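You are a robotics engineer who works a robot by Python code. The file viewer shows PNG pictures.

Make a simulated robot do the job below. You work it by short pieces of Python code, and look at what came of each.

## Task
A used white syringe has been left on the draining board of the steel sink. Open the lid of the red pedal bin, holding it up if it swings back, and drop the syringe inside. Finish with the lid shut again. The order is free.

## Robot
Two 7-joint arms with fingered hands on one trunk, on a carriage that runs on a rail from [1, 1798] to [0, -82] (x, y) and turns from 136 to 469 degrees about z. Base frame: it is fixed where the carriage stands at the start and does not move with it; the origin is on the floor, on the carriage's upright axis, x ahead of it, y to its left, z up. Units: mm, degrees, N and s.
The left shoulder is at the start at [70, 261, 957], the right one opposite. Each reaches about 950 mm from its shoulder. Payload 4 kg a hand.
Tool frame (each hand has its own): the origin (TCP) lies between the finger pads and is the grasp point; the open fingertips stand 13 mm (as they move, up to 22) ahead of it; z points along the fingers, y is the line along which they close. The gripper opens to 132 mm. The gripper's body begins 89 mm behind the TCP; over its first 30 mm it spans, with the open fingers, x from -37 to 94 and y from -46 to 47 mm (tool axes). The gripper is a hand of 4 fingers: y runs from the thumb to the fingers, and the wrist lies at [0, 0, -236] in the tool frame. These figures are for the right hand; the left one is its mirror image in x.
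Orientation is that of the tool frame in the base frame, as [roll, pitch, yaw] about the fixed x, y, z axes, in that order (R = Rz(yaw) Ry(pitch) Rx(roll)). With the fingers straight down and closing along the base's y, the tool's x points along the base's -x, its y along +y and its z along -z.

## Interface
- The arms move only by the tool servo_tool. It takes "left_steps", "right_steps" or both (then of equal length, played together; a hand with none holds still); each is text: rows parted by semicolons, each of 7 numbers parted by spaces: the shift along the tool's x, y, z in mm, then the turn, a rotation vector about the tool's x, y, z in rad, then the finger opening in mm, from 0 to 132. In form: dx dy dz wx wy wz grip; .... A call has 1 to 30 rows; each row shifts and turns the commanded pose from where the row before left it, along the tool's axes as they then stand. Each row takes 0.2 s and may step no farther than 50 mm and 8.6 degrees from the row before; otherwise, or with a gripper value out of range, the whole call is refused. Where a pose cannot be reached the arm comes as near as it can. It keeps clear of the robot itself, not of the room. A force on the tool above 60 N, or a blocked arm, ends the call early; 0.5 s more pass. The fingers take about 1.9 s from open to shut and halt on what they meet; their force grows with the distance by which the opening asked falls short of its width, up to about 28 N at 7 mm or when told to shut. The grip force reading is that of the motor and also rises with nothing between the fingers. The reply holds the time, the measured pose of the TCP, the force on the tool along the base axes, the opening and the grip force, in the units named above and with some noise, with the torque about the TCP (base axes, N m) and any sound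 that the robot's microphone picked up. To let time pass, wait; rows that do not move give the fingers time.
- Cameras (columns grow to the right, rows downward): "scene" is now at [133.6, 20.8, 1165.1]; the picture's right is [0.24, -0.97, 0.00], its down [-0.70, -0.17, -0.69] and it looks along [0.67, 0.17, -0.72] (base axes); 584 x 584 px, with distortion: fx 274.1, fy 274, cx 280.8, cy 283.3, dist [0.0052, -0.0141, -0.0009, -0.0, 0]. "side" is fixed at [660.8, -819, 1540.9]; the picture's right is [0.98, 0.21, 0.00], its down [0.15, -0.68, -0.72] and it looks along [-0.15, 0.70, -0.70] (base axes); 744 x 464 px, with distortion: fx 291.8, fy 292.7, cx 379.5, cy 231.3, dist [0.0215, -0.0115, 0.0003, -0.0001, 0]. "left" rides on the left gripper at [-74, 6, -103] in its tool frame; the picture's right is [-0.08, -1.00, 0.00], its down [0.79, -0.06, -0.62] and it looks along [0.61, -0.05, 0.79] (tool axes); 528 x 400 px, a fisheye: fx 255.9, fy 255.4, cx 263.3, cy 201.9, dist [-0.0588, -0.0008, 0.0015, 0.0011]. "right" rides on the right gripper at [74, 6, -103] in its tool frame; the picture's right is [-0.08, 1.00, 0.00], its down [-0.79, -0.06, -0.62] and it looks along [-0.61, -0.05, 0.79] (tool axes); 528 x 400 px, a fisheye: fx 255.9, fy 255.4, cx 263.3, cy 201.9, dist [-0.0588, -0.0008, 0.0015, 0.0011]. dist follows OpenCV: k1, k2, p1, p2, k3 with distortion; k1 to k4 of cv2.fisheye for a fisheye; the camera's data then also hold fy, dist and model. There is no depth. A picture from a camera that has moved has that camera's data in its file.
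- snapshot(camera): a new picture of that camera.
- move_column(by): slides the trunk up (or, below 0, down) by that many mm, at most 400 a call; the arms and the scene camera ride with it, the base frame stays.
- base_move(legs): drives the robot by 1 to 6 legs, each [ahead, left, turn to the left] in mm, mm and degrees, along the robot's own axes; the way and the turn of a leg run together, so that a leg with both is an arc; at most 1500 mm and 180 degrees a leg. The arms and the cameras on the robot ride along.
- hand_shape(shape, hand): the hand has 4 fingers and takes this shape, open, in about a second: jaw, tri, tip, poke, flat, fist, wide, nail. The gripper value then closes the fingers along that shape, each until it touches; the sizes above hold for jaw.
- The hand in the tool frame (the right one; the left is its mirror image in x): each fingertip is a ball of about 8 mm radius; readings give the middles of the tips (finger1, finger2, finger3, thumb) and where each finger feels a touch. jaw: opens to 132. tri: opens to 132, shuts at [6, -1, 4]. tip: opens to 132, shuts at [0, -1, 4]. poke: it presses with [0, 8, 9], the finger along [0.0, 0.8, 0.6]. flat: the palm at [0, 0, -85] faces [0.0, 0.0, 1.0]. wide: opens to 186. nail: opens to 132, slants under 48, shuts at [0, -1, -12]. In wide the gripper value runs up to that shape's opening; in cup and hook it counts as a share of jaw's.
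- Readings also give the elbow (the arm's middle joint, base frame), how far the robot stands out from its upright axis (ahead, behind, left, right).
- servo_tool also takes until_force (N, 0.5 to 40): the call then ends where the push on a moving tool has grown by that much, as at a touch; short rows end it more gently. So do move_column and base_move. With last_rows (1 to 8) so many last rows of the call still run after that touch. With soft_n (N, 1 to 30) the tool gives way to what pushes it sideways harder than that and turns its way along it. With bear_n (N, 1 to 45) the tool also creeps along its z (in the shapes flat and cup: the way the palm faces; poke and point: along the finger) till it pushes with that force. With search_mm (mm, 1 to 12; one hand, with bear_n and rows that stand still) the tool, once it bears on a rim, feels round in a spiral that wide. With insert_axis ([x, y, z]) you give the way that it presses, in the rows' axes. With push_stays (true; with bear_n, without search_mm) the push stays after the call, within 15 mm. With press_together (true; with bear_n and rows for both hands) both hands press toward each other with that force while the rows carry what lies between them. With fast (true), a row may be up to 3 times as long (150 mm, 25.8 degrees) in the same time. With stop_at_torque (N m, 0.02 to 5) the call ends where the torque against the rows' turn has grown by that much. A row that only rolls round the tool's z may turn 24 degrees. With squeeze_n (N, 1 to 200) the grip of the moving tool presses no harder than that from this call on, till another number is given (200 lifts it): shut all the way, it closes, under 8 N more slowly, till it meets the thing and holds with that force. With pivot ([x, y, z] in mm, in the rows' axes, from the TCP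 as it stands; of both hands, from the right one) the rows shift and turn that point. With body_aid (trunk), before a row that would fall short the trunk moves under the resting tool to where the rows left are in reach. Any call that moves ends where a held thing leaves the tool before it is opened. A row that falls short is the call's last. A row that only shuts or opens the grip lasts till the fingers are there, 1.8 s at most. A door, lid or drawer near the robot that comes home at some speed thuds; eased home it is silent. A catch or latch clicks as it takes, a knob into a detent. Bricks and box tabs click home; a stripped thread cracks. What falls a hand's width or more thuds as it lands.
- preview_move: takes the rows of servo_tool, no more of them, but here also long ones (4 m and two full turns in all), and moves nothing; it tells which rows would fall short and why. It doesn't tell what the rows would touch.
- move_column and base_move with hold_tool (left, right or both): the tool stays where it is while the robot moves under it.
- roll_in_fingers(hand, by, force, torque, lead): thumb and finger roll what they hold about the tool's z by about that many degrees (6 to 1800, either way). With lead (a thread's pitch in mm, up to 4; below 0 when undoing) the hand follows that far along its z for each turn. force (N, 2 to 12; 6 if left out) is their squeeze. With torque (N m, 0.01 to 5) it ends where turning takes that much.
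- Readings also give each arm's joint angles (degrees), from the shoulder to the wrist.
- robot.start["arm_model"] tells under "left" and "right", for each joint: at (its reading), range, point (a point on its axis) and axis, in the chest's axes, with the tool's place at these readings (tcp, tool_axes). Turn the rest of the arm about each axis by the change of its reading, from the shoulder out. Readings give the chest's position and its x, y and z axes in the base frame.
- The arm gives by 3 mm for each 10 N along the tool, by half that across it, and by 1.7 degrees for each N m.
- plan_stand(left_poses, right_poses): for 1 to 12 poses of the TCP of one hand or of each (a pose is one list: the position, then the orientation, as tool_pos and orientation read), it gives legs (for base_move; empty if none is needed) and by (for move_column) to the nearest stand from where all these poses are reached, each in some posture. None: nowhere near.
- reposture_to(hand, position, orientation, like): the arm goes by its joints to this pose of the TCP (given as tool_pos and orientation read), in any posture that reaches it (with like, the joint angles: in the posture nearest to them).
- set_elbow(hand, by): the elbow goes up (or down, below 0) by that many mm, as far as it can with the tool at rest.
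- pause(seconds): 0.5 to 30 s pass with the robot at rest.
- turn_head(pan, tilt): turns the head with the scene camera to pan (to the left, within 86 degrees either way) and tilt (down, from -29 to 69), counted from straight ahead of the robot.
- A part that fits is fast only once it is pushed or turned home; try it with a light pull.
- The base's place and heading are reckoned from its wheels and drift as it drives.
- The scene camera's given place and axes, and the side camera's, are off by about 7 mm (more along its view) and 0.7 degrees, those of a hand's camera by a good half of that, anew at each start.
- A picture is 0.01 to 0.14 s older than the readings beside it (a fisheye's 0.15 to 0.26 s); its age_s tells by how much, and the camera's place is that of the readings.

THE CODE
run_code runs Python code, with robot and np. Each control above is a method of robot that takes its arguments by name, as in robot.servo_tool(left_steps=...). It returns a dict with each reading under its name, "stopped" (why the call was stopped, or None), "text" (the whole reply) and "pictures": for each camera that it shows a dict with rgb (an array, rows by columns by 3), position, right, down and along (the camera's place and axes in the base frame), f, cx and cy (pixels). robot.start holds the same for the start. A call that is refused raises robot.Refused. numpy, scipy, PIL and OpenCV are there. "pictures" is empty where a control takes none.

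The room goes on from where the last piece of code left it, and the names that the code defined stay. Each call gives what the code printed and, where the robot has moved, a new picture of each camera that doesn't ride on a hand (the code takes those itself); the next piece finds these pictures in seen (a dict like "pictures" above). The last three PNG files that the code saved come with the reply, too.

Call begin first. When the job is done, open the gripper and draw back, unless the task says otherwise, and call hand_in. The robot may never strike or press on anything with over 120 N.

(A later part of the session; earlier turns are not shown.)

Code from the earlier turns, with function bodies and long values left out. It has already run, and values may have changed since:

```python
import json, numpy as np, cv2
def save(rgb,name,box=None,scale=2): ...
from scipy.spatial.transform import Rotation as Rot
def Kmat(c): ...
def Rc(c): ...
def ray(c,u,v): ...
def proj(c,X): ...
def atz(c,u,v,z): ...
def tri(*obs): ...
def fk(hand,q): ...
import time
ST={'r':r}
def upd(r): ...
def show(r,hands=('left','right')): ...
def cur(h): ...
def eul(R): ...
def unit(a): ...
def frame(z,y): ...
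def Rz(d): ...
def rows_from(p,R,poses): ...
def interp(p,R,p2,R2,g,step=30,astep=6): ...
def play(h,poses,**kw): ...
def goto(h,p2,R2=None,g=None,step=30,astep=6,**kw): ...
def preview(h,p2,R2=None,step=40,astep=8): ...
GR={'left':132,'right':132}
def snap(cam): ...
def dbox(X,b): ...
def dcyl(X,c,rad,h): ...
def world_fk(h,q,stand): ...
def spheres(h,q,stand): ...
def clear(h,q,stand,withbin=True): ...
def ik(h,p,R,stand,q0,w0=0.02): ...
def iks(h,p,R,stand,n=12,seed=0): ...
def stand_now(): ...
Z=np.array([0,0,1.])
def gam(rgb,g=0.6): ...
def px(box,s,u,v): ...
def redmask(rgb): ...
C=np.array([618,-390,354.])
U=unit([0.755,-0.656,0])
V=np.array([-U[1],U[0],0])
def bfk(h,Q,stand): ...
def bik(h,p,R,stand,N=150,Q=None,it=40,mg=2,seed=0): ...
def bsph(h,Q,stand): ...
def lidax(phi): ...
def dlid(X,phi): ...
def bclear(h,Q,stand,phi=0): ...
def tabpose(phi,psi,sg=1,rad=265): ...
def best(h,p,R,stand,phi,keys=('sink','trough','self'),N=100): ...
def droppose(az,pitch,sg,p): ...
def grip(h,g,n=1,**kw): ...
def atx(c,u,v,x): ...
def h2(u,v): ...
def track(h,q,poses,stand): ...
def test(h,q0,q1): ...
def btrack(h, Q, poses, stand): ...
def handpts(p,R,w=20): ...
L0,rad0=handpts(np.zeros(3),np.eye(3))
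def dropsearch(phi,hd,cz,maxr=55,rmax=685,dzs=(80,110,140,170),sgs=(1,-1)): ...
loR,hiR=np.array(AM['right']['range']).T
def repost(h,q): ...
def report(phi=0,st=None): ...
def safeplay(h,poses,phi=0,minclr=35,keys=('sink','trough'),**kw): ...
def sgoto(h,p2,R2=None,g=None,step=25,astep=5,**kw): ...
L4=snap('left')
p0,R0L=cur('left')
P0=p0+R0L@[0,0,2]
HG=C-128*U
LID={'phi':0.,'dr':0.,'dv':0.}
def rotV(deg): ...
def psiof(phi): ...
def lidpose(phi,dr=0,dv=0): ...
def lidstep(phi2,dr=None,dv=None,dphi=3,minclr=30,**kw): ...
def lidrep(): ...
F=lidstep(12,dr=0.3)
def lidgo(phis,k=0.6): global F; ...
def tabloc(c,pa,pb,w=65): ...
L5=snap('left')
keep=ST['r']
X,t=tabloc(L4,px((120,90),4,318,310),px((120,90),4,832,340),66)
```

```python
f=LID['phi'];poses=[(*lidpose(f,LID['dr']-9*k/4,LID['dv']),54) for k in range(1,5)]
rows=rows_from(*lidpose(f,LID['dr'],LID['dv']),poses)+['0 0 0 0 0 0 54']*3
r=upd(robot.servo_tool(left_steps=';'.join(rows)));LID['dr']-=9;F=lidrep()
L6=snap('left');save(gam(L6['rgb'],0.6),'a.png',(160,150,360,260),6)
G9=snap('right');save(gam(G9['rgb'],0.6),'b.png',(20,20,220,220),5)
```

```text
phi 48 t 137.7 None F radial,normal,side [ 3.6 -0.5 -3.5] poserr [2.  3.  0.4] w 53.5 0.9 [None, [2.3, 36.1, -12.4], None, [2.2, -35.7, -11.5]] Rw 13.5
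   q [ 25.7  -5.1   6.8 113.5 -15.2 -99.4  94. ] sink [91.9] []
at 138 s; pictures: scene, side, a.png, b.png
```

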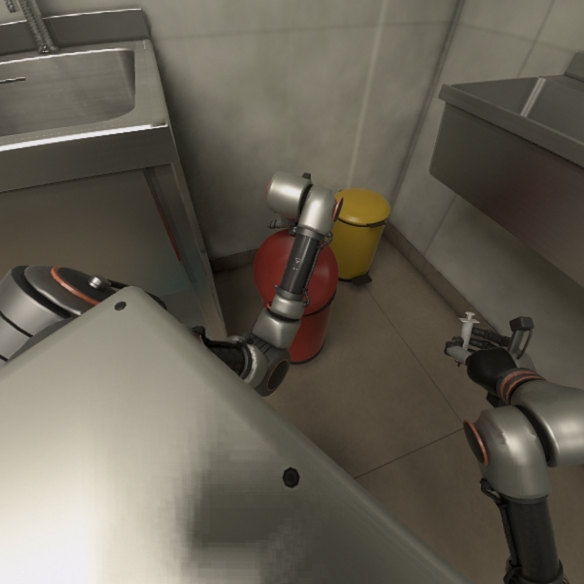

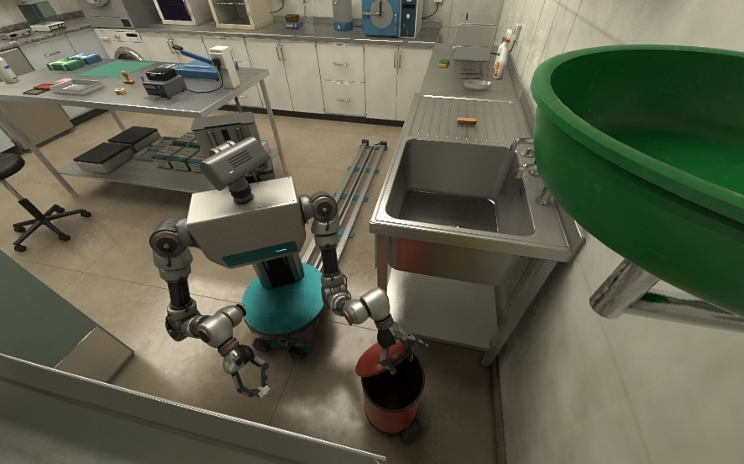

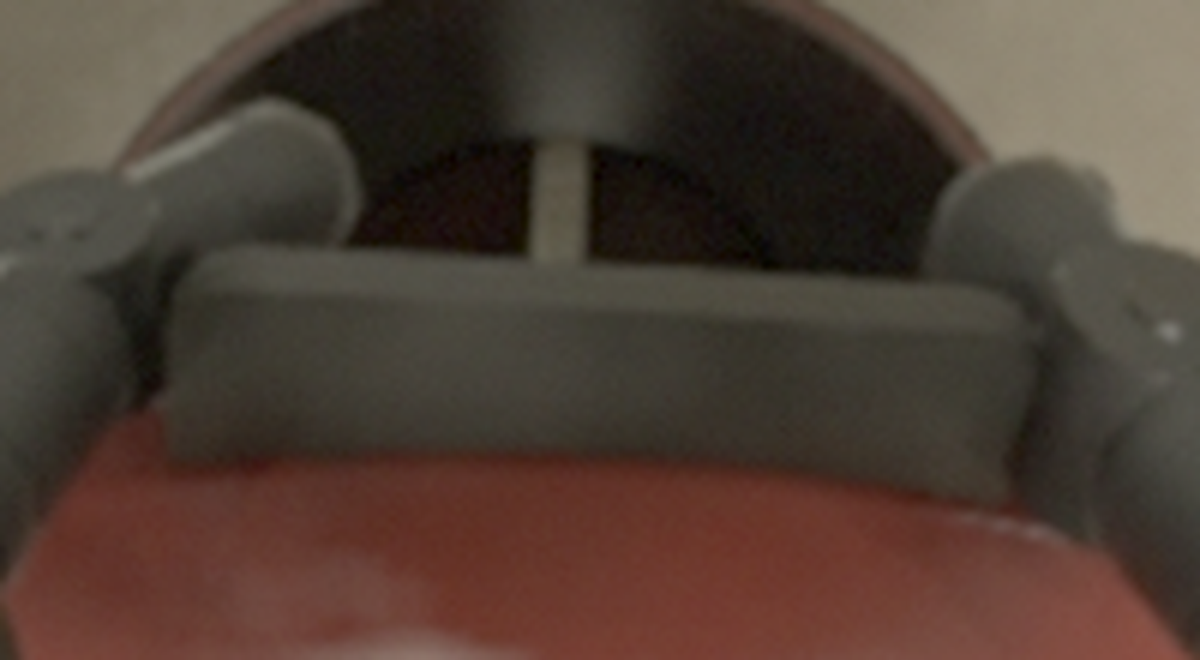

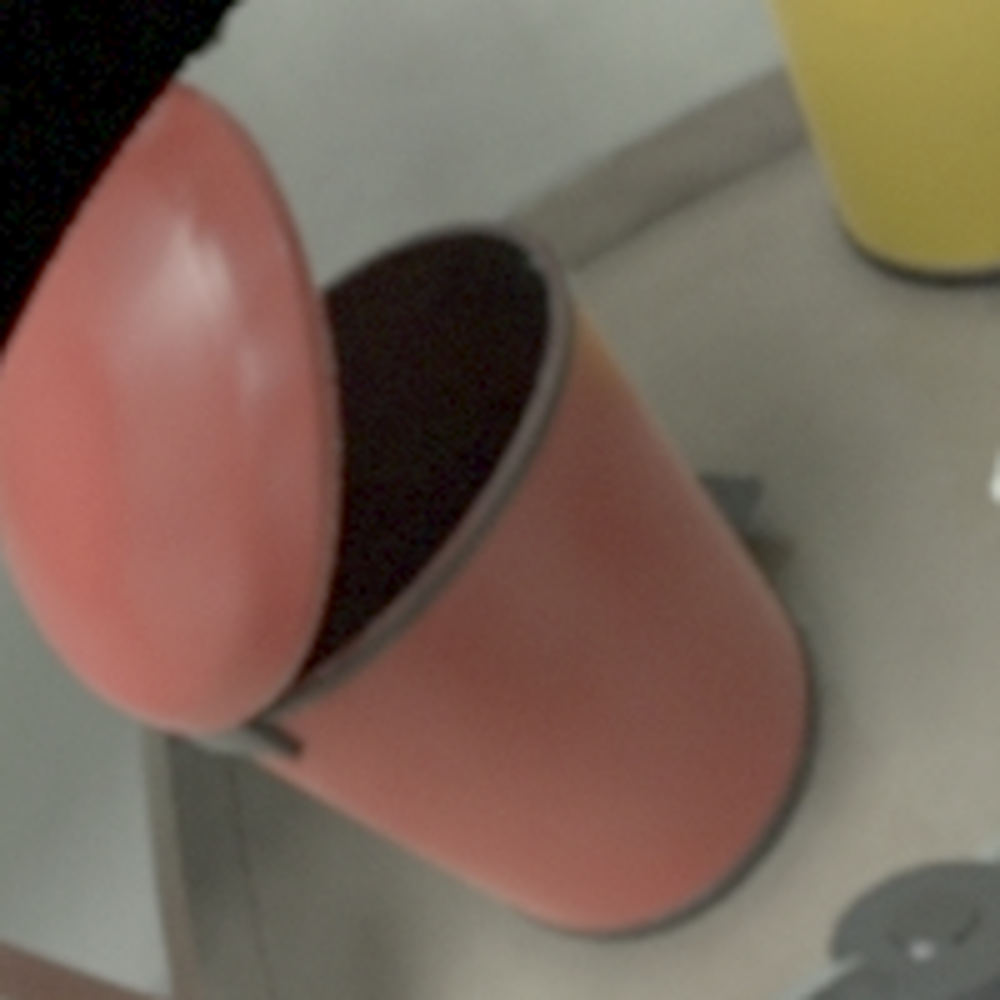

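```python
def withpose(p,R,fn):
    keep=ST['r'];ST['r']=dict(keep);ST['r']['left_tool_pos']=list(p);ST['r']['left_orientation']=eul(R)
    try: return fn()
    finally: ST['r']=keep
def lidco(X): 
    Y=X-C;return np.array([Y@U,Y@V,X[2]])
# junctions of the tab's sides with the rim, and its outer corners, in the closed picture (for scale) and now
for nm,c,box,s,pts,pose in (('closed',L4,(120,90),4,[((290,490),(836,500)),((312,335),(834,365))],(p0,R0L)),
                       ('now',L6,(160,150),6,[((168,467),(1005,500)),((170,305),(1037,345))],cur('left'))):
    for a,b in pts:
        X,t=withpose(*pose,lambda:tabloc(c,px(box,s,*a),px(box,s,*b),70));print(nm,'tool',t,'u,v,z',lidco(X))
# bin rim and hinge block from the right camera
for nm,uv in (('block top near end',(250,718)),('block bottom near end',(300,755))):
    o,d=ray(G9,*px((20,20),5,*uv));t=(-37-(o-C)@V)/(d@V);print(nm,lidco(o+t*d))
for uv in ((545,340),(500,460),(400,590),(470,228)):
    o,d=ray(G9,*px((20,20),5,*uv))
    print([ (z,round(np.hypot(*lidco(atz(G9,*px((20,20),5,*uv),z))[:2]))) for z in (340,350)])
```

```text
closed tool [10.  -0.1 -6.1] u,v,z [122.8   0.4 355.7]
closed tool [-1.8 -0.4 10. ] u,v,z [138.6   0.  343.4]
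now tool [ 12.9   1.3 -14. ] u,v,z [ 23.   -0.2 547.7]
now tool [-0.1  0.7 -9. ] u,v,z [ 36.3  -0.7 552. ]
block top near end [-122.9  -37.   350. ]
block bottom near end [-124.3  -37.   315.4]
[(340, 109), (350, 114)]
[(340, 107), (350, 117)]
[(340, 106), (350, 117)]
[(340, 123), (350, 114)]
at 138 s; pictures: none, as the robot has not moved
```

```python
HG=C-122*U;HG[2]=350
pc,Rcur=cur('left');Pc=pc+Rcur@[0,0,-12];PHC=52.4
def lidpose(phi,dr=0,dv=0):
    k=0.7 if phi>PHC else 0.44
    R=rotV(k*(phi-PHC))@Rcur;a,n=lidax(phi)
    return HG+rotV(phi-PHC)@(Pc-HG)+dr*a+dv*V-R@[0,0,-12],R
LID.update(phi=PHC,dr=0.,dv=0.)
F=np.array([1.,0,-3.])
def lidgo(phis,k=0.4,**kw):
    global F
    for f in phis:
        F=lidstep(f,dr=LID['dr']+np.clip(k*min(F[0],0.0)+0.2*max(F[0]-1.5,0),-1.5,1.5),dv=LID['dv']+np.clip(k*F[2],-1.5,1.5),**kw)
        if ST['r']['stopped'] or abs(F).max()>5 or F[1]<-2: print('halt');break
lidgo([61,68])
L7=snap('left');save(gam(L7['rgb'],0.6),'a.png',(160,130,360,260),6)
```

```text
phi 61 t 139.2 None F radial,normal,side [ 2.1 -0.2 -0.3] poserr [-0.8  0.8 -2.1] w 53.9 0.7 [None, [2.2, 39.2, -13.1], None, [1.6, -33.9, -11.8]] Rw 13.5
   q [ 20.5  -6.8   4.2 123.2 -17.7 -97.8  94.1] sink [101.9] []
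phi 68 t 140.9 None F radial,normal,side [ 1.4 -0.2 -1.6] poserr [-1.6  0.9 -1.5] w 54.2 0.7 [None, [2.1, 37.1, -12.8], None, [2.2, -35.1, -13.5]] Rw 13.5
   q [ 16.   -8.4   2.4 130.3 -19.8 -95.5  93.4] sink [75.9] []
at 141 s; pictures: scene, side, a.png
```

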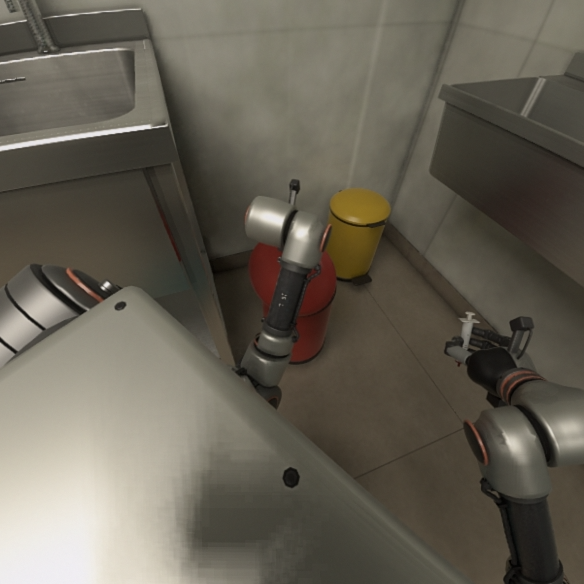

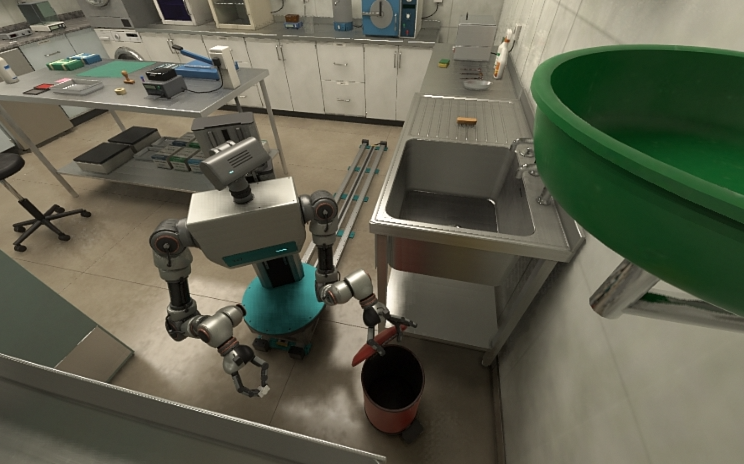

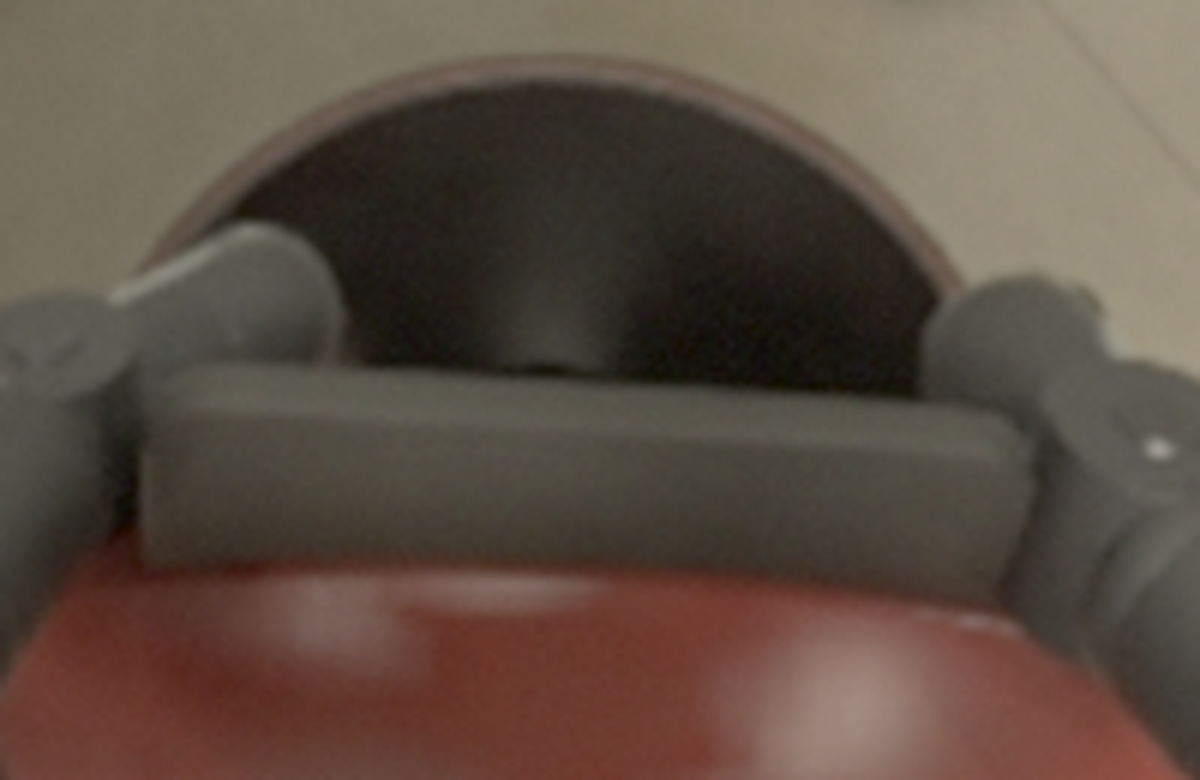

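```python
lidgo([72.5,77],dphi=1.5)
L8=snap('left');save(gam(L8['rgb'],0.6),'a.png',(160,130,360,260),6)
st=stand_now();print(st)
for hd,cz in ((-59.7,822),(-54,822),(-50,822),(-47,822),(-59.7,760),(-54,780)):
    print(hd,cz,dropsearch(LID['phi'],hd,cz,sgs=(-1,))[0],dropsearch(LID['phi'],hd,cz,sgs=(-1,),dzs=(90,120))[0])
    p,R=cur('left');T,ok=btrack('left',[ST['r']['left_joint angles']],[(p,R)],st)
    q=T[0,-1]
    for s in np.linspace(0,1,6)[1:]:
        s2=(st[0],st[1],st[2]+(hd-st[2])*s,st[3]+(cz-st[3])*s);q=btrack('left',[q],[(p,R)],s2)[0][0,-1]
    print('    left',q,{k:round(v.min()) for k,v in bclear('left',q,s2).items() if k in('sink','self')})
```

```text
phi 72.5 t 142.2 None F radial,normal,side [ 0.9 -0.2 -0.2] poserr [-1.3  0.3 -0.1] w 54.2 0.6 [None, [4.0, 39.2, -12.9], None, [2.0, -35.0, -11.3]] Rw 13.5
   q [ 12.6  -9.4   0.9 134.6 -21.1 -93.5  92.8] sink [63.6] []
phi 77 t 143.5 None F radial,normal,side [ 0.8  0.2 -1.9] poserr [-0.6 -0.   0.7] w 53.9 0.2 [None, None, None, [1.8, -35.0, -12.9]] Rw 13.5
   q [  7.9  -6.5  -3.  138.7 -21.8 -91.2  97. ] sink [57.] []
(-1.1, -80.3, -59.7, 822.5)
-59.7 822 (21, 681, -1, 20, 30, 30, -40, 170) (8, 684, -1, 20, 30, 20, -50, 120)
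    left [  8.1  -6.3  -2.5 138.9 -21.4 -91.6  96.9] {'sink': 54, 'self': 113}
-54 822 (33, 681, -1, 25, 30, 40, -30, 170) (26, 685, -1, 30, 30, 20, -50, 120)
    left [ 10.3  -8.4  -8.1 134.3 -22.2 -89.9  97.1] {'sink': 54, 'self': 105}
-50 822 (42, 684, -1, 25, 40, 50, -20, 170) (33, 681, -1, 35, 30, 20, -50, 120)
    left [ 11.8  -9.9 -11.7 130.9 -22.5 -88.7  97.3] {'sink': 54, 'self': 99}
-47 822 (48, 682, -1, 30, 40, 50, -20, 170) (40, 680, -1, 35, 30, 30, -40, 120)
    left [ 12.8 -11.1 -14.3 128.3 -22.6 -87.8  97.4] {'sink': 54, 'self': 94}
-59.7 760 (25, 676, -1, 25, 20, 30, -40, 170) (19, 684, -1, 25, 10, 20, -50, 120)
    left [  19.3   -5.    -3.4  141.3  -22.2 -105.2   94.3] {'sink': 54, 'self': 102}
-54 780 (39, 683, -1, 30, 20, 40, -30, 170) (31, 684, -1, 30, 30, 30, -40, 120)
    left [ 17.2  -8.1  -8.7 136.1 -22.6 -98.5  95.6] {'sink': 54, 'self': 96}
at 144 s; pictures: scene, side, a.png
```

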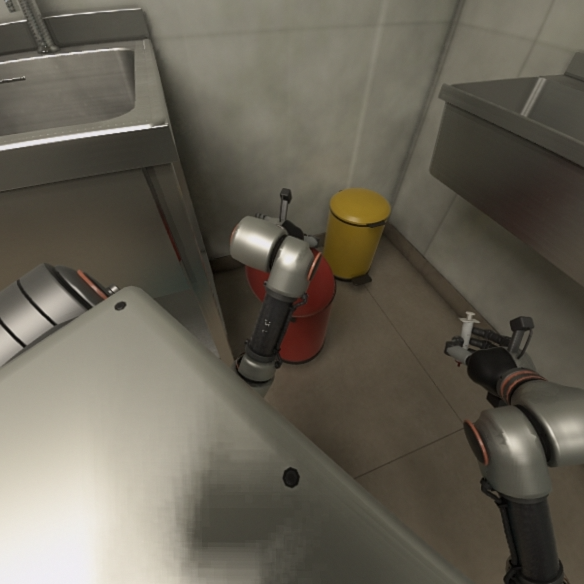

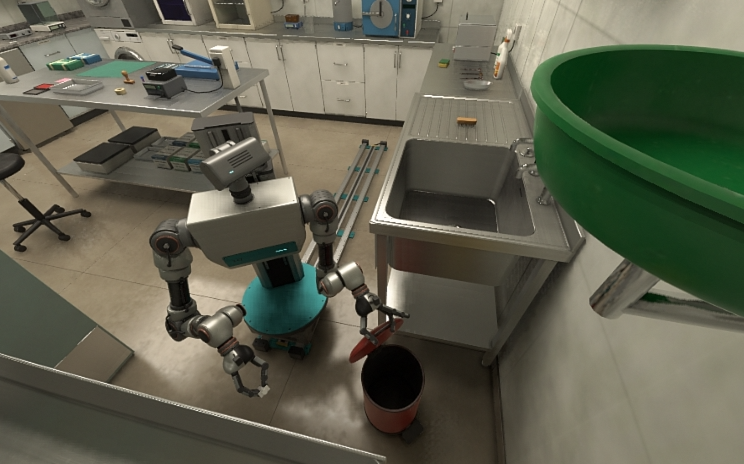

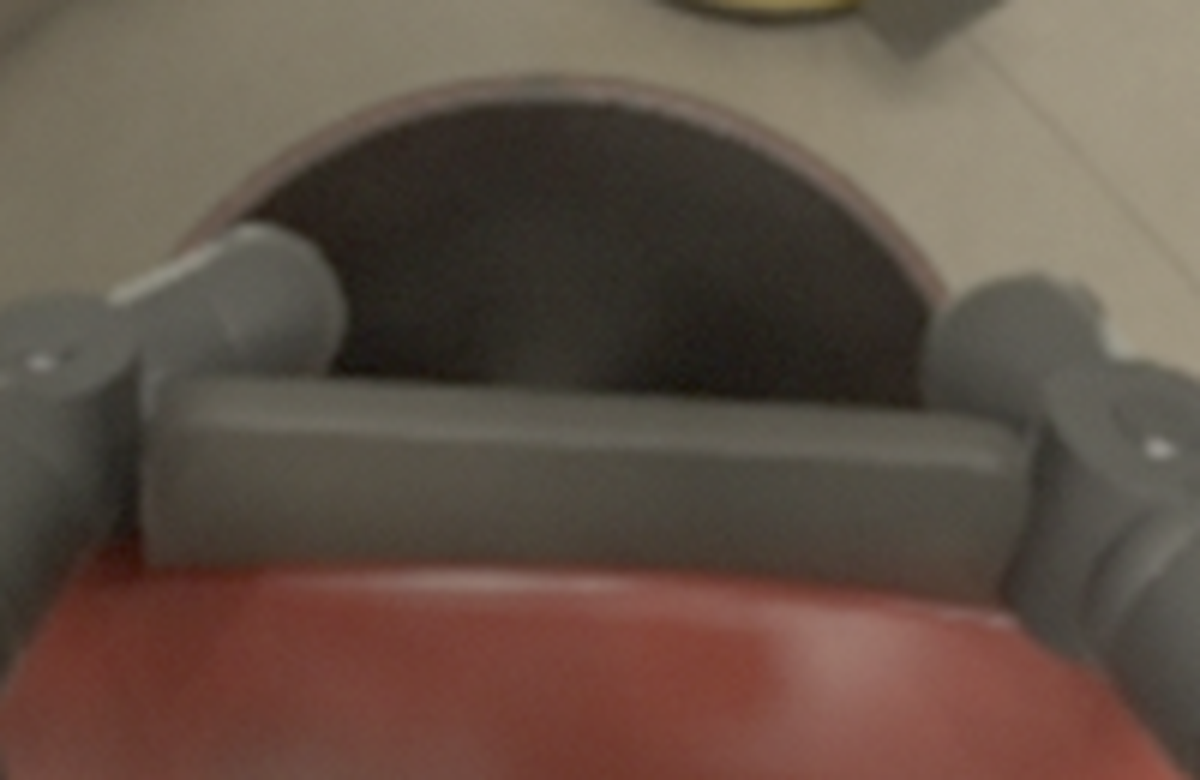

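```python
def dlid(X,phi):
    a,n=lidax(phi);Y=X-(HG+122*a);rr=np.hypot(Y@a,Y@V);h=Y@n
    d=np.stack([rr-125,abs(h-12)-12],-1)
    return np.linalg.norm(np.maximum(d,0),axis=-1)+np.minimum(d.max(-1),0)
def dropsearch2(phi,st,rmax=692,maxr=72,dzs=(100,130,160,190)):
    sh=Rz(st[2])@[70,-261,0]+[st[0],st[1],st[3]];out=[]
    G=np.array([(du,dv,dz) for du in range(-10,75,5) for dv in range(-70,10,5) for dz in dzs])
    Pp=C+G@np.array([U,V,Z])
    for az in range(10,50,3):
        for pitch in (5,10,15,20,25,30,35):
            _,R=droppose(az,pitch,-1,C);X=Pp[:,None]+L0@R.T
            E=Pp[:,None]+np.array([[-56,0,7],[56,0,7]])@R.T;er=np.hypot(E[...,0]-C[0],E[...,1]-C[1]).max(1)
            rch=np.linalg.norm(Pp-236*R[:,2]-sh,axis=1)
            c=np.minimum((dlid(X,phi)-rad0).min(1),(dcyl(X,C,123,352)-rad0).min(1)+10);c[(rch>rmax)|(er>maxr)]=-999
            i=c.argmax();out.append((round(c[i]),round(rch[i]),round(er[i]),az,pitch,*map(int,G[i])))
    return sorted(out,key=lambda a:-a[0])
for dz in (100,130,160,190): print(dropsearch2(77,st,dzs=(dz,))[:2])
print('turned');
for dz in (100,130,160): print(dropsearch2(77,(st[0],st[1],-50,st[3]),dzs=(dz,))[:2])
# where the model puts the lid's edge, against the right camera's picture
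G10=snap('right');im=gam(G10['rgb'],0.6).copy();im=cv2.resize(im,None,fx=2,fy=2,interpolation=cv2.INTER_CUBIC)
a,n=lidax(77);th=np.linspace(0,2*np.pi,60)
for X in (HG+122*a+125*(np.outer(np.cos(th),a)+np.outer(np.sin(th),V)),np.array([C[0],C[1],350])+115*(np.outer(np.cos(th),U)+np.outer(np.sin(th),V))):
    for u_,v_ in proj(G10,X): cv2.circle(im,(int(2*u_+.5),int(2*v_+.5)),1,(0,255,0),-1)
save(im,'a.png',(0,0,640,560),1.8)
```

```text
[(15, 691, 71, 13, 20, 35, -55, 100), (14, 690, 72, 10, 30, 40, -50, 100)]
[(23, 690, 72, 19, 15, 30, -60, 130), (22, 690, 71, 16, 25, 40, -50, 130)]
[(33, 692, 69, 22, 15, 35, -55, 160), (32, 690, 71, 22, 25, 35, -50, 160)]
[(41, 691, 72, 16, 35, 50, -40, 190), (40, 690, 69, 19, 15, 50, -45, 190)]
turned
[(45, 692, 69, 22, 25, 55, -35, 100), (45, 692, 71, 22, 30, 55, -35, 100)]
[(50, 690, 72, 31, 20, 40, -50, 130), (49, 689, 72, 25, 20, 55, -40, 130)]
[(55, 691, 71, 28, 35, 55, -30, 160), (54, 690, 70, 28, 15, 55, -40, 160)]
at 144 s; pictures: a.png
```

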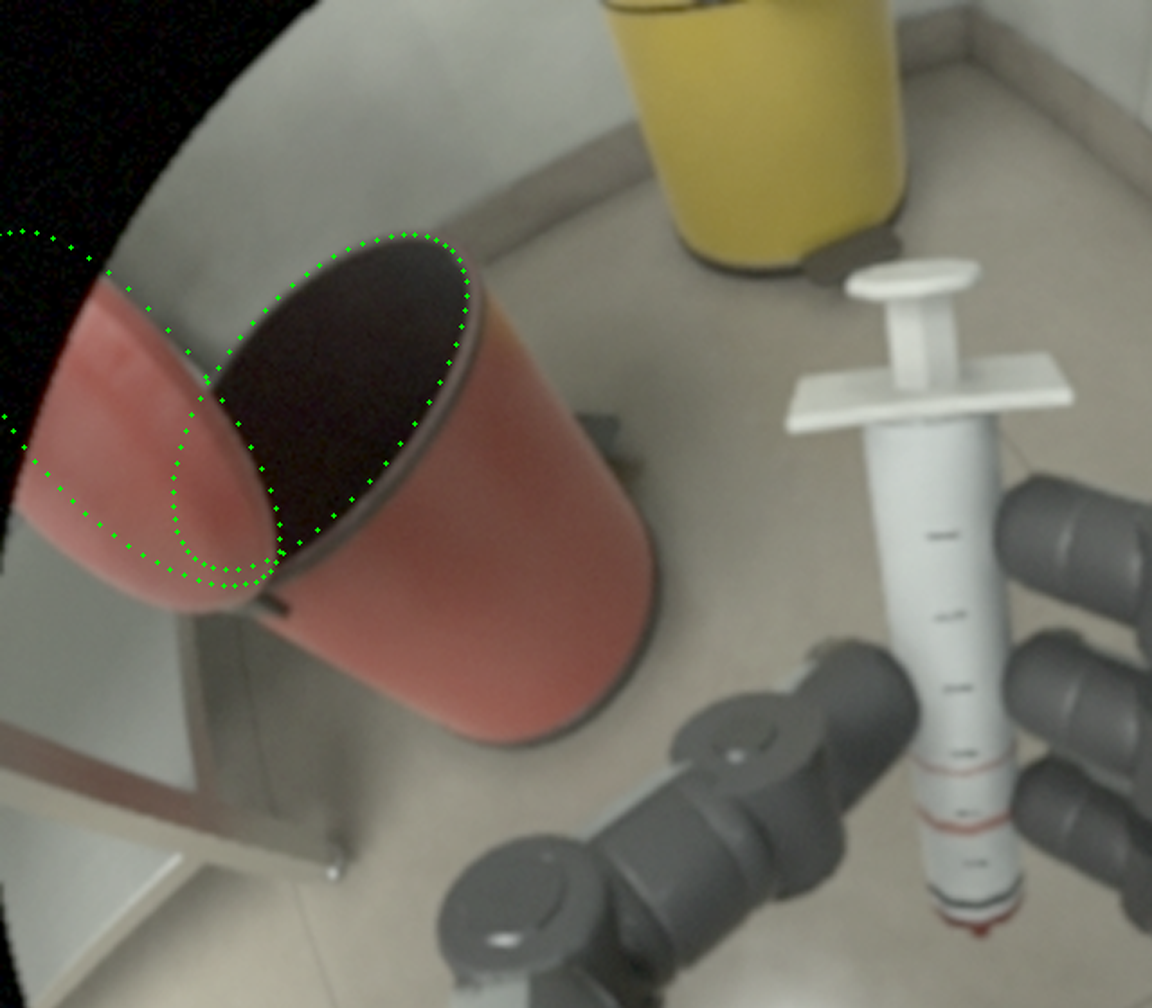

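```python
def droppath(az,pitch,du,dv,dz,back=150):
    pD,RD=droppose(az,pitch,-1,C+du*U+dv*V+dz*Z)
    pM,RM=droppose(az-8,pitch+5,-1,pD-back*unit(RD[:,2]*[1,1,0])+15*U+[0,0,15])
    p,R=cur('right')
    return interp(p,R,pM,RM,0,25,5),interp(pM,RM,pD,RD,0,20,4)
def checkR(poses,st,phi=77,q=None):
    T,ok=btrack('right',[ST['r']['right_joint angles'] if q is None else q],poses,st);T=T[0]
    hc=min((dlid(handpts(p,R)[0],phi)-rad0).min() for p,R,_ in poses)
    XL,rl=bsph('left',np.array([ST['r']['left_joint angles']]),stand_now());XR,rr=bsph('right',T,st)
    aa=(np.linalg.norm(XR[:,:,None]-XL[0][None,None],axis=-1)-rr[:,None]-rl[None]).min()
    print(ok,T[-1],'margin',np.minimum(T-loR,hiR-T).min().round(),'hand-lid',round(hc),'arm-arm',round(aa),{k:round(v.min()) for k,v in bclear('right',T,st,phi).items() if v.min()<150})
for args in ((19,15,30,-60,130),(22,25,35,-50,160),(16,25,40,-50,140)):
    A,B=droppath(*args);checkR(A+B,st)
    print(robot.preview_move(right_steps=';'.join(rows_from(*cur('right'),A+B)))['text'][:300])
```

```text
[ True] [ 50.1 -14.8 -61.7  53.4  87.5 -27.7  36.7] margin 8.0 hand-lid 7 arm-arm 130 {'trough': 127, 'bin': 118, 'lid': 23, 'self': 74}
every row is in reach
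right fingertips at the last pose, as now bent (base frame): [[616.0, -464.0, 504.0], [609.0, -467.0, 482.0], [605.0, -468.0, 459.0], [599.0, -442.0, 482.0]]
[ True] [ 53.  -19.7 -56.   52.4  69.7 -41.3  50. ] margin 3.0 hand-lid 13 arm-arm 101 {'trough': 102, 'lid': 33, 'self': 74}
every row is in reach
right fingertips at the last pose, as now bent (base frame): [[630.0, -459.0, 532.0], [620.0, -463.0, 511.0], [612.0, -466.0, 490.0], [608.0, -438.0, 512.0]]
[ True] [ 50.4 -19.5 -59.8  53.3  61.5 -34.7  59.7] margin 4.0 hand-lid 5 arm-arm 85 {'trough': 134, 'bin': 143, 'lid': 23, 'self': 68}
every row is in reach
right fingertips at the last pose, as now bent (base frame): [[633.0, -464.0, 512.0], [623.0, -466.0, 491.0], [614.0, -469.0, 470.0], [614.0, -441.0, 492.0]]
at 144 s; pictures: scene, side
```

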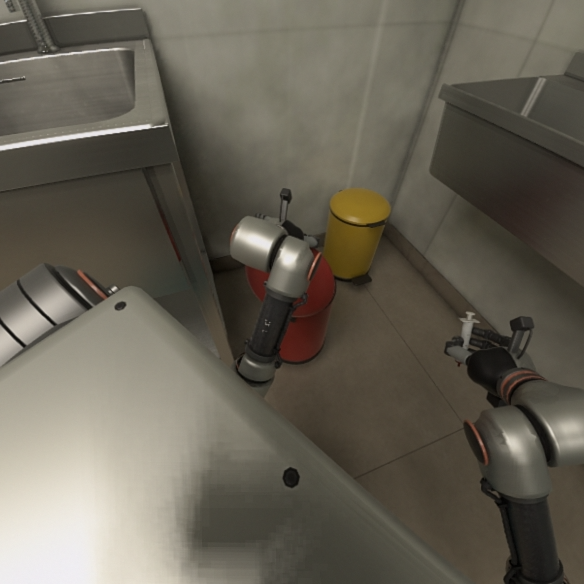

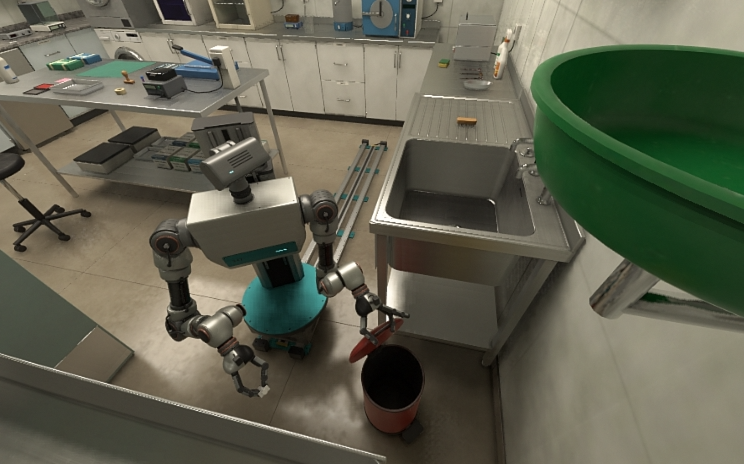

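```python
def droppath(az,pitch,du,dv,dz):
    pD,RD=droppose(az,pitch,-1,C+du*U+dv*V+dz*Z)
    pM,RM=droppose(az-15,pitch+5,-1,C+(du+5)*U-185*V+(dz+25)*Z)
    p,R=cur('right')
    return interp(p,R,pM,RM,0,25,5),interp(pM,RM,pD,RD,0,20,4)
q0=ST['r']['right_joint angles'];out=[]
for az in (20,25,30):
  for pitch in (12,22):
    for du,dv in ((30,-45),(40,-35),(35,-50)):
      for dz in (100,125):
        A,B=droppath(az,pitch,du,dv,dz);T,ok=btrack('right',[q0],A+B,st);T=T[0]
        hc=min((dlid(handpts(p,R)[0],77)-rad0).min() for p,R,_ in A+B)
        out.append((round(hc),bool(ok[0]),az,pitch,du,dv,dz,round(T[:,1].min()),round(T[:,3].min()),round(bclear('right',T,st,77)['trough'].min())))
for o in sorted(out,key=lambda a:-a[0]):
    if o[1] and o[7]>=-22 and o[8]>18: print(o)
```

```text
(27, True, 25, 22, 30, -45, 125, -22, 42, 85)
(26, True, 20, 22, 35, -50, 100, -21, 42, 107)
(25, True, 20, 12, 35, -50, 125, -19, 43, 112)
(24, True, 20, 22, 35, -50, 125, -19, 49, 99)
(21, True, 20, 12, 30, -45, 100, -22, 35, 128)
(20, True, 20, 22, 30, -45, 100, -21, 44, 110)
(18, True, 20, 12, 30, -45, 125, -18, 46, 115)
(18, True, 20, 22, 30, -45, 125, -19, 50, 102)
at 144 s; pictures: none, as the robot has not moved
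```

```python
A,B=droppath(22,20,32,-46,115);checkR(A+B,st)
print(robot.preview_move(right_steps=';'.join(rows_from(*cur('right'),A+B)))['text'][:300])
r=play('right',A);show(r);report(77)
time.sleep(0.2)
G11=snap('right');save(gam(G11['rgb'],0.7),'a.png',None,2)
checkR(B,stand_now())
```

```text
[ True] [ 52.4 -20.8 -57.5  43.   86.7 -34.5  31.6] margin 2.0 hand-lid 24 arm-arm 119 {'trough': 99, 'bin': 110, 'lid': 24, 'self': 70}
every row is in reach
right fingertips at the last pose, as now bent (base frame): [[629.0, -454.0, 488.0], [621.0, -458.0, 467.0], [614.0, -460.0, 445.0], [609.0, -433.0, 467.0]]
t 146.6 stopped None base [-0.5, -81.6, -59.7] chest [-1.1, -80.2, 822.5]
  left [ 574.6 -356.   593.6] [179.8  56.  138.7] F [-1.6 -1.7  0.4] M [-0.04, 0.02, 0.05] w 53.9 gf 0.9 q [  8.   -6.6  -3.  138.7 -21.8 -91.2  97. ] el [264.1 -96.8 457. ]
  right [ 522.3 -552.9  494.8] [179.9 -64.8   6.9] F [-1.3 -0.3 -0.8] M [0.0, -0.03, 0.02] w 13.0 gf 7.8 q [ 43.2  -2.6 -55.8  75.8  48.5 -39.2  74.5] el [ -17.  -479.5  563.5]
  >> left_touch: [-, -, -, [2.4, -34.9, -12.6]]
  >> right_touch: [[22.7, 8.1, 7.3], [-0.4, 7.6, 6.1], [-23.2, 7.8, 6.4], [-0.6, -7.4, 5.7]]
  >> right joints allow a turn about the tool's z of: [60.0, -360.0]
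  clr left {'sink': 57, 'lid': 39, 'self': 112} [  8.   -6.6  -3.  138.7 -21.8 -91.2  97. ]
  clr right {'trough': 98, 'bin': 194, 'lid': 113, 'self': 93} [ 43.2  -2.6 -55.8  75.8  48.5 -39.2  74.5]
[ True] [ 52.  -21.  -56.5  42.9  85.7 -35.   31.4] margin 2.0 hand-lid 24 arm-arm 118 {'trough': 107, 'bin': 110, 'lid': 24, 'self': 69}
at 147 s; pictures: scene, side, a.png
```

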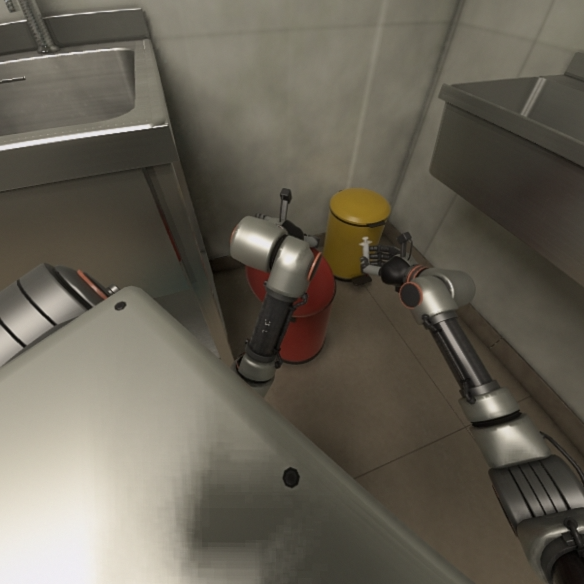

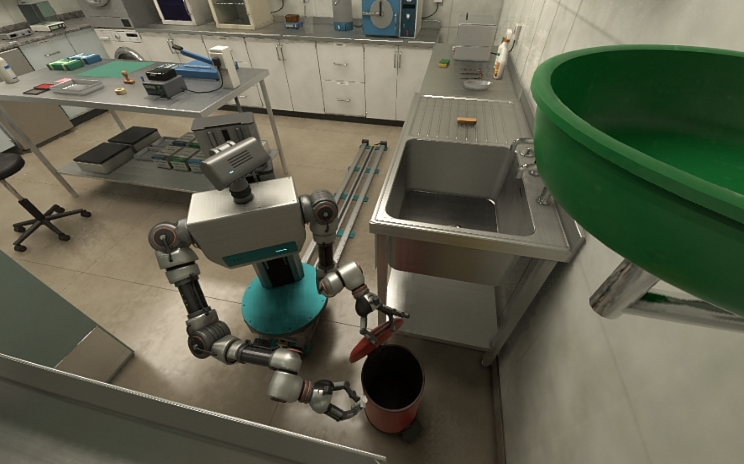

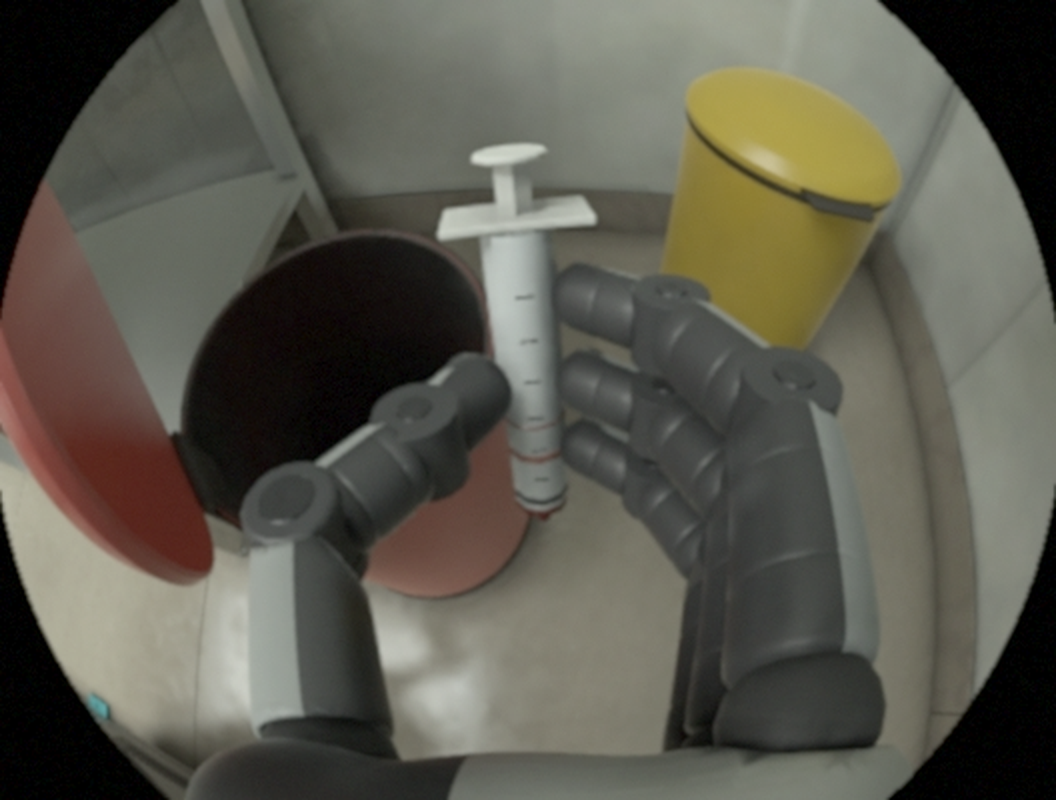

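```python
pD,RD,_=B[-1]
r=play('right',interp(*cur('right'),pD,RD,0,14,3));show(r);report(77)
time.sleep(0.2)
p,R=cur('right');print('TCP u,v,z',lidco(p),'ends',lidco(p+R@[-56,0,7]),lidco(p+R@[56,0,7]))
G12=snap('right');im=cv2.resize(gam(G12['rgb'],0.7),None,fx=2,fy=2,interpolation=cv2.INTER_CUBIC)
for u_,v_ in proj(G12,np.array([C[0],C[1],350])+115*(np.outer(np.cos(th),U)+np.outer(np.sin(th),V))): cv2.circle(im,(int(2*u_+.5),int(2*v_+.5)),1,(0,255,0),-1)
for e in (p+R@[-56,0,7],p+R@[56,0,7]):
    u_,v_=proj(G12,[e[0],e[1],350])[0];cv2.circle(im,(int(2*u_),int(2*v_)),5,(0,255,255),1)
save(im,'a.png',None,1)
save(gam(snap('left')['rgb'],0.7),'b.png',None,2)
```

```text
t 149.8 stopped None base [-0.5, -81.6, -59.7] chest [-0.1, -80.2, 822.5]
  left [ 574.6 -355.9  593.6] [179.8  56.  138.7] F [-0.9 -1.6 -0.1] M [-0.03, -0.02, 0.05] w 53.7 gf 1.0 q [  7.8  -6.6  -3.  138.7 -21.8 -91.1  97. ] el [ 262.9 -101.1  460.4]
  right [ 613.7 -446.2  468.9] [180.  -70.3  22. ] F [-0.8 -1.7  0.3] M [-0.02, -0.01, -0.02] w 11.5 gf 8.2 q [ 55.2 -19.6 -63.9  42.   95.4 -31.3  30.1] el [  85.7 -443.9  638. ]
  >> left_touch: [-, -, -, [2.5, -34.7, -14.9]]
  >> right_touch: [[23.1, 9.0, 7.2], [0.2, 8.3, 6.2], [-23.1, 8.4, 6.8], [0.0, -6.1, 4.7]]
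  >> right joints allow a turn about the tool's z of: [170.0, -30.0]
  clr left {'sink': 56, 'lid': 38, 'self': 112} [  7.8  -6.6  -3.  138.7 -21.8 -91.1  97. ]
  clr right {'trough': 163, 'bin': 109, 'lid': 27, 'self': 77} [ 55.2 -19.6 -63.9  42.   95.4 -31.3  30.1]
TCP u,v,z [ 33.6 -45.2 468.9] ends [ 28.  -56.2 413.8] [ 45.2 -22.6 519.3]
at 150 s; pictures: scene, side, a.png, b.png
```

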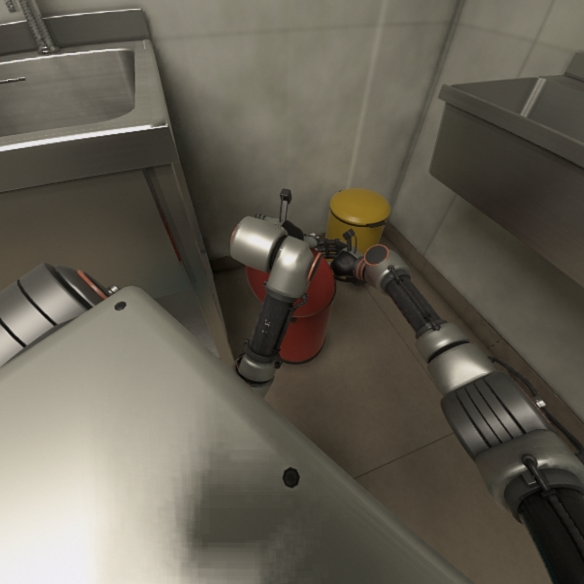

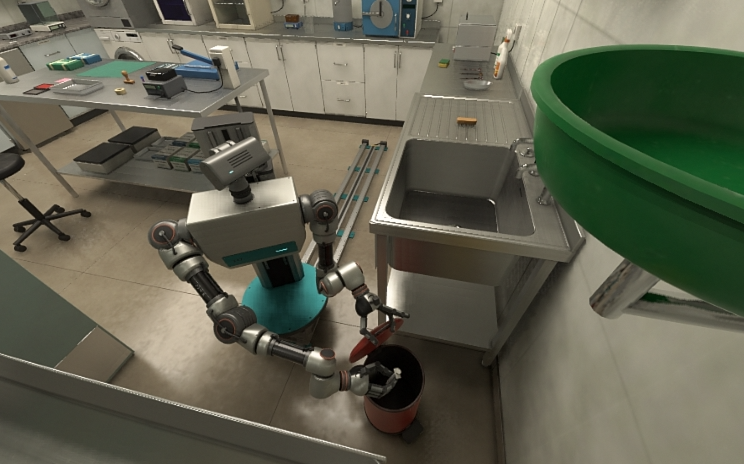

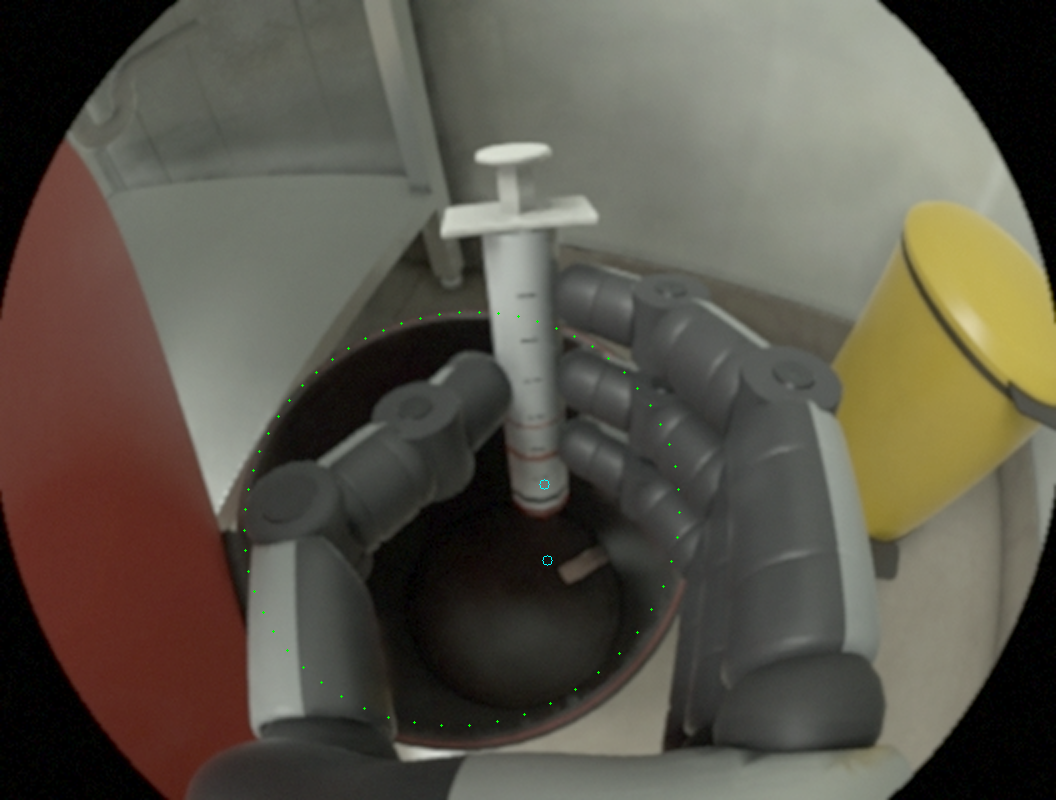

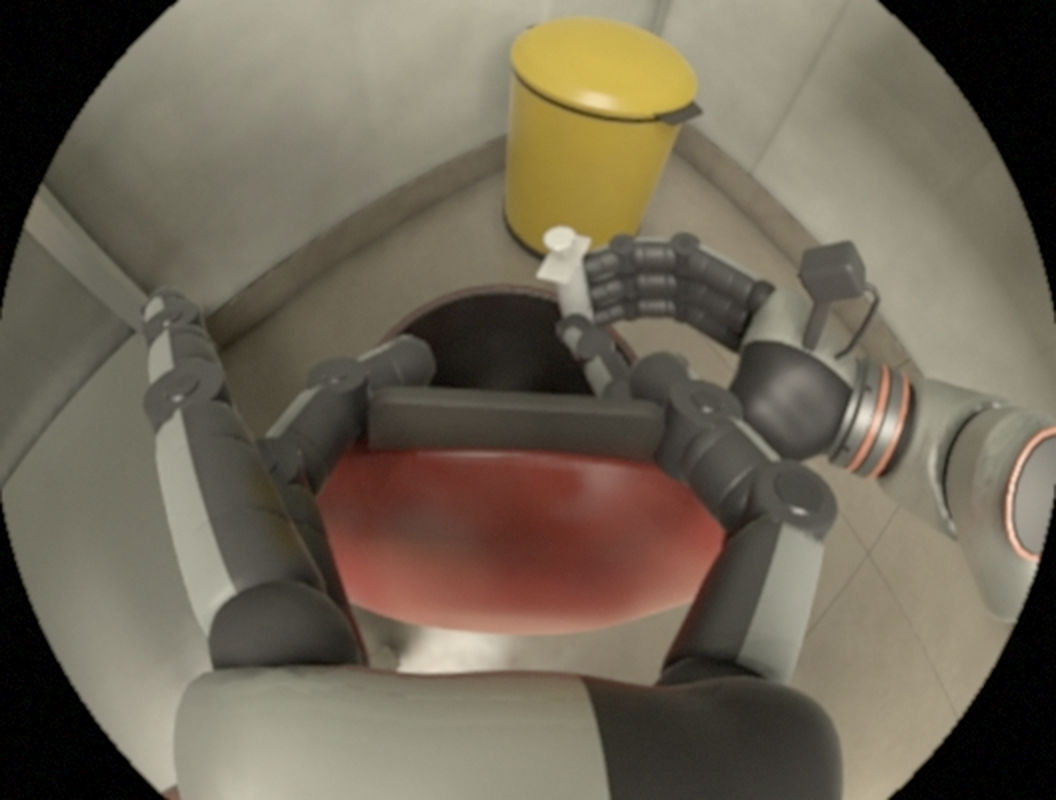

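```python
r=grip('right',56);show(r)
r=upd(robot.pause(seconds=1.0));show(r,[])
G13=snap('right');save(gam(G13['rgb'],0.6),'a.png',None,2)
save(gam(G13['rgb'],0.5),'b.png',(190,230,340,370),6)
```

```text
t 151.3 stopped None base [-0.5, -81.6, -59.7] chest [-0.1, -80.2, 822.5]
  left [ 574.6 -355.9  593.5] [179.8  56.  138.7] F [-0.9 -1.5 -0.4] M [0.02, 0.03, 0.05] w 53.7 gf 0.5 q [  7.8  -6.6  -3.  138.7 -21.8 -91.1  97. ] el [ 262.9 -101.1  460.4]
  right [ 613.7 -446.4  468.9] [180.  -70.3  21.9] F [-0.6  0.5  0.4] M [0.02, 0.0, 0.02] w 55.7 gf 0.0 q [ 55.2 -19.6 -64.   42.   95.4 -31.3  30.2] el [  85.7 -443.9  638. ]
  >> left_mean force: [-1.11, -1.9, 0.48]
  >> left_touch: [-, -, -, [1.8, -35.4, -15.6]]
  >> right_mean force: [-0.13, 0.09, 0.08]
  >> right joints allow a turn about the tool's z of: [170.0, -30.0]
  >> heard: thud
t 152.3 stopped None base [-0.5, -81.6, -59.7] chest [-0.1, -80.2, 822.5]
  >> left_mean force: [-0.86, -1.85, 0.44]
  >> left_touch: [-, -, -, [2.5, -35.0, -15.0]]
  >> right_mean force: [0.16, 0.04, -0.27]
at 152 s; pictures: scene, side, a.png, b.png
```

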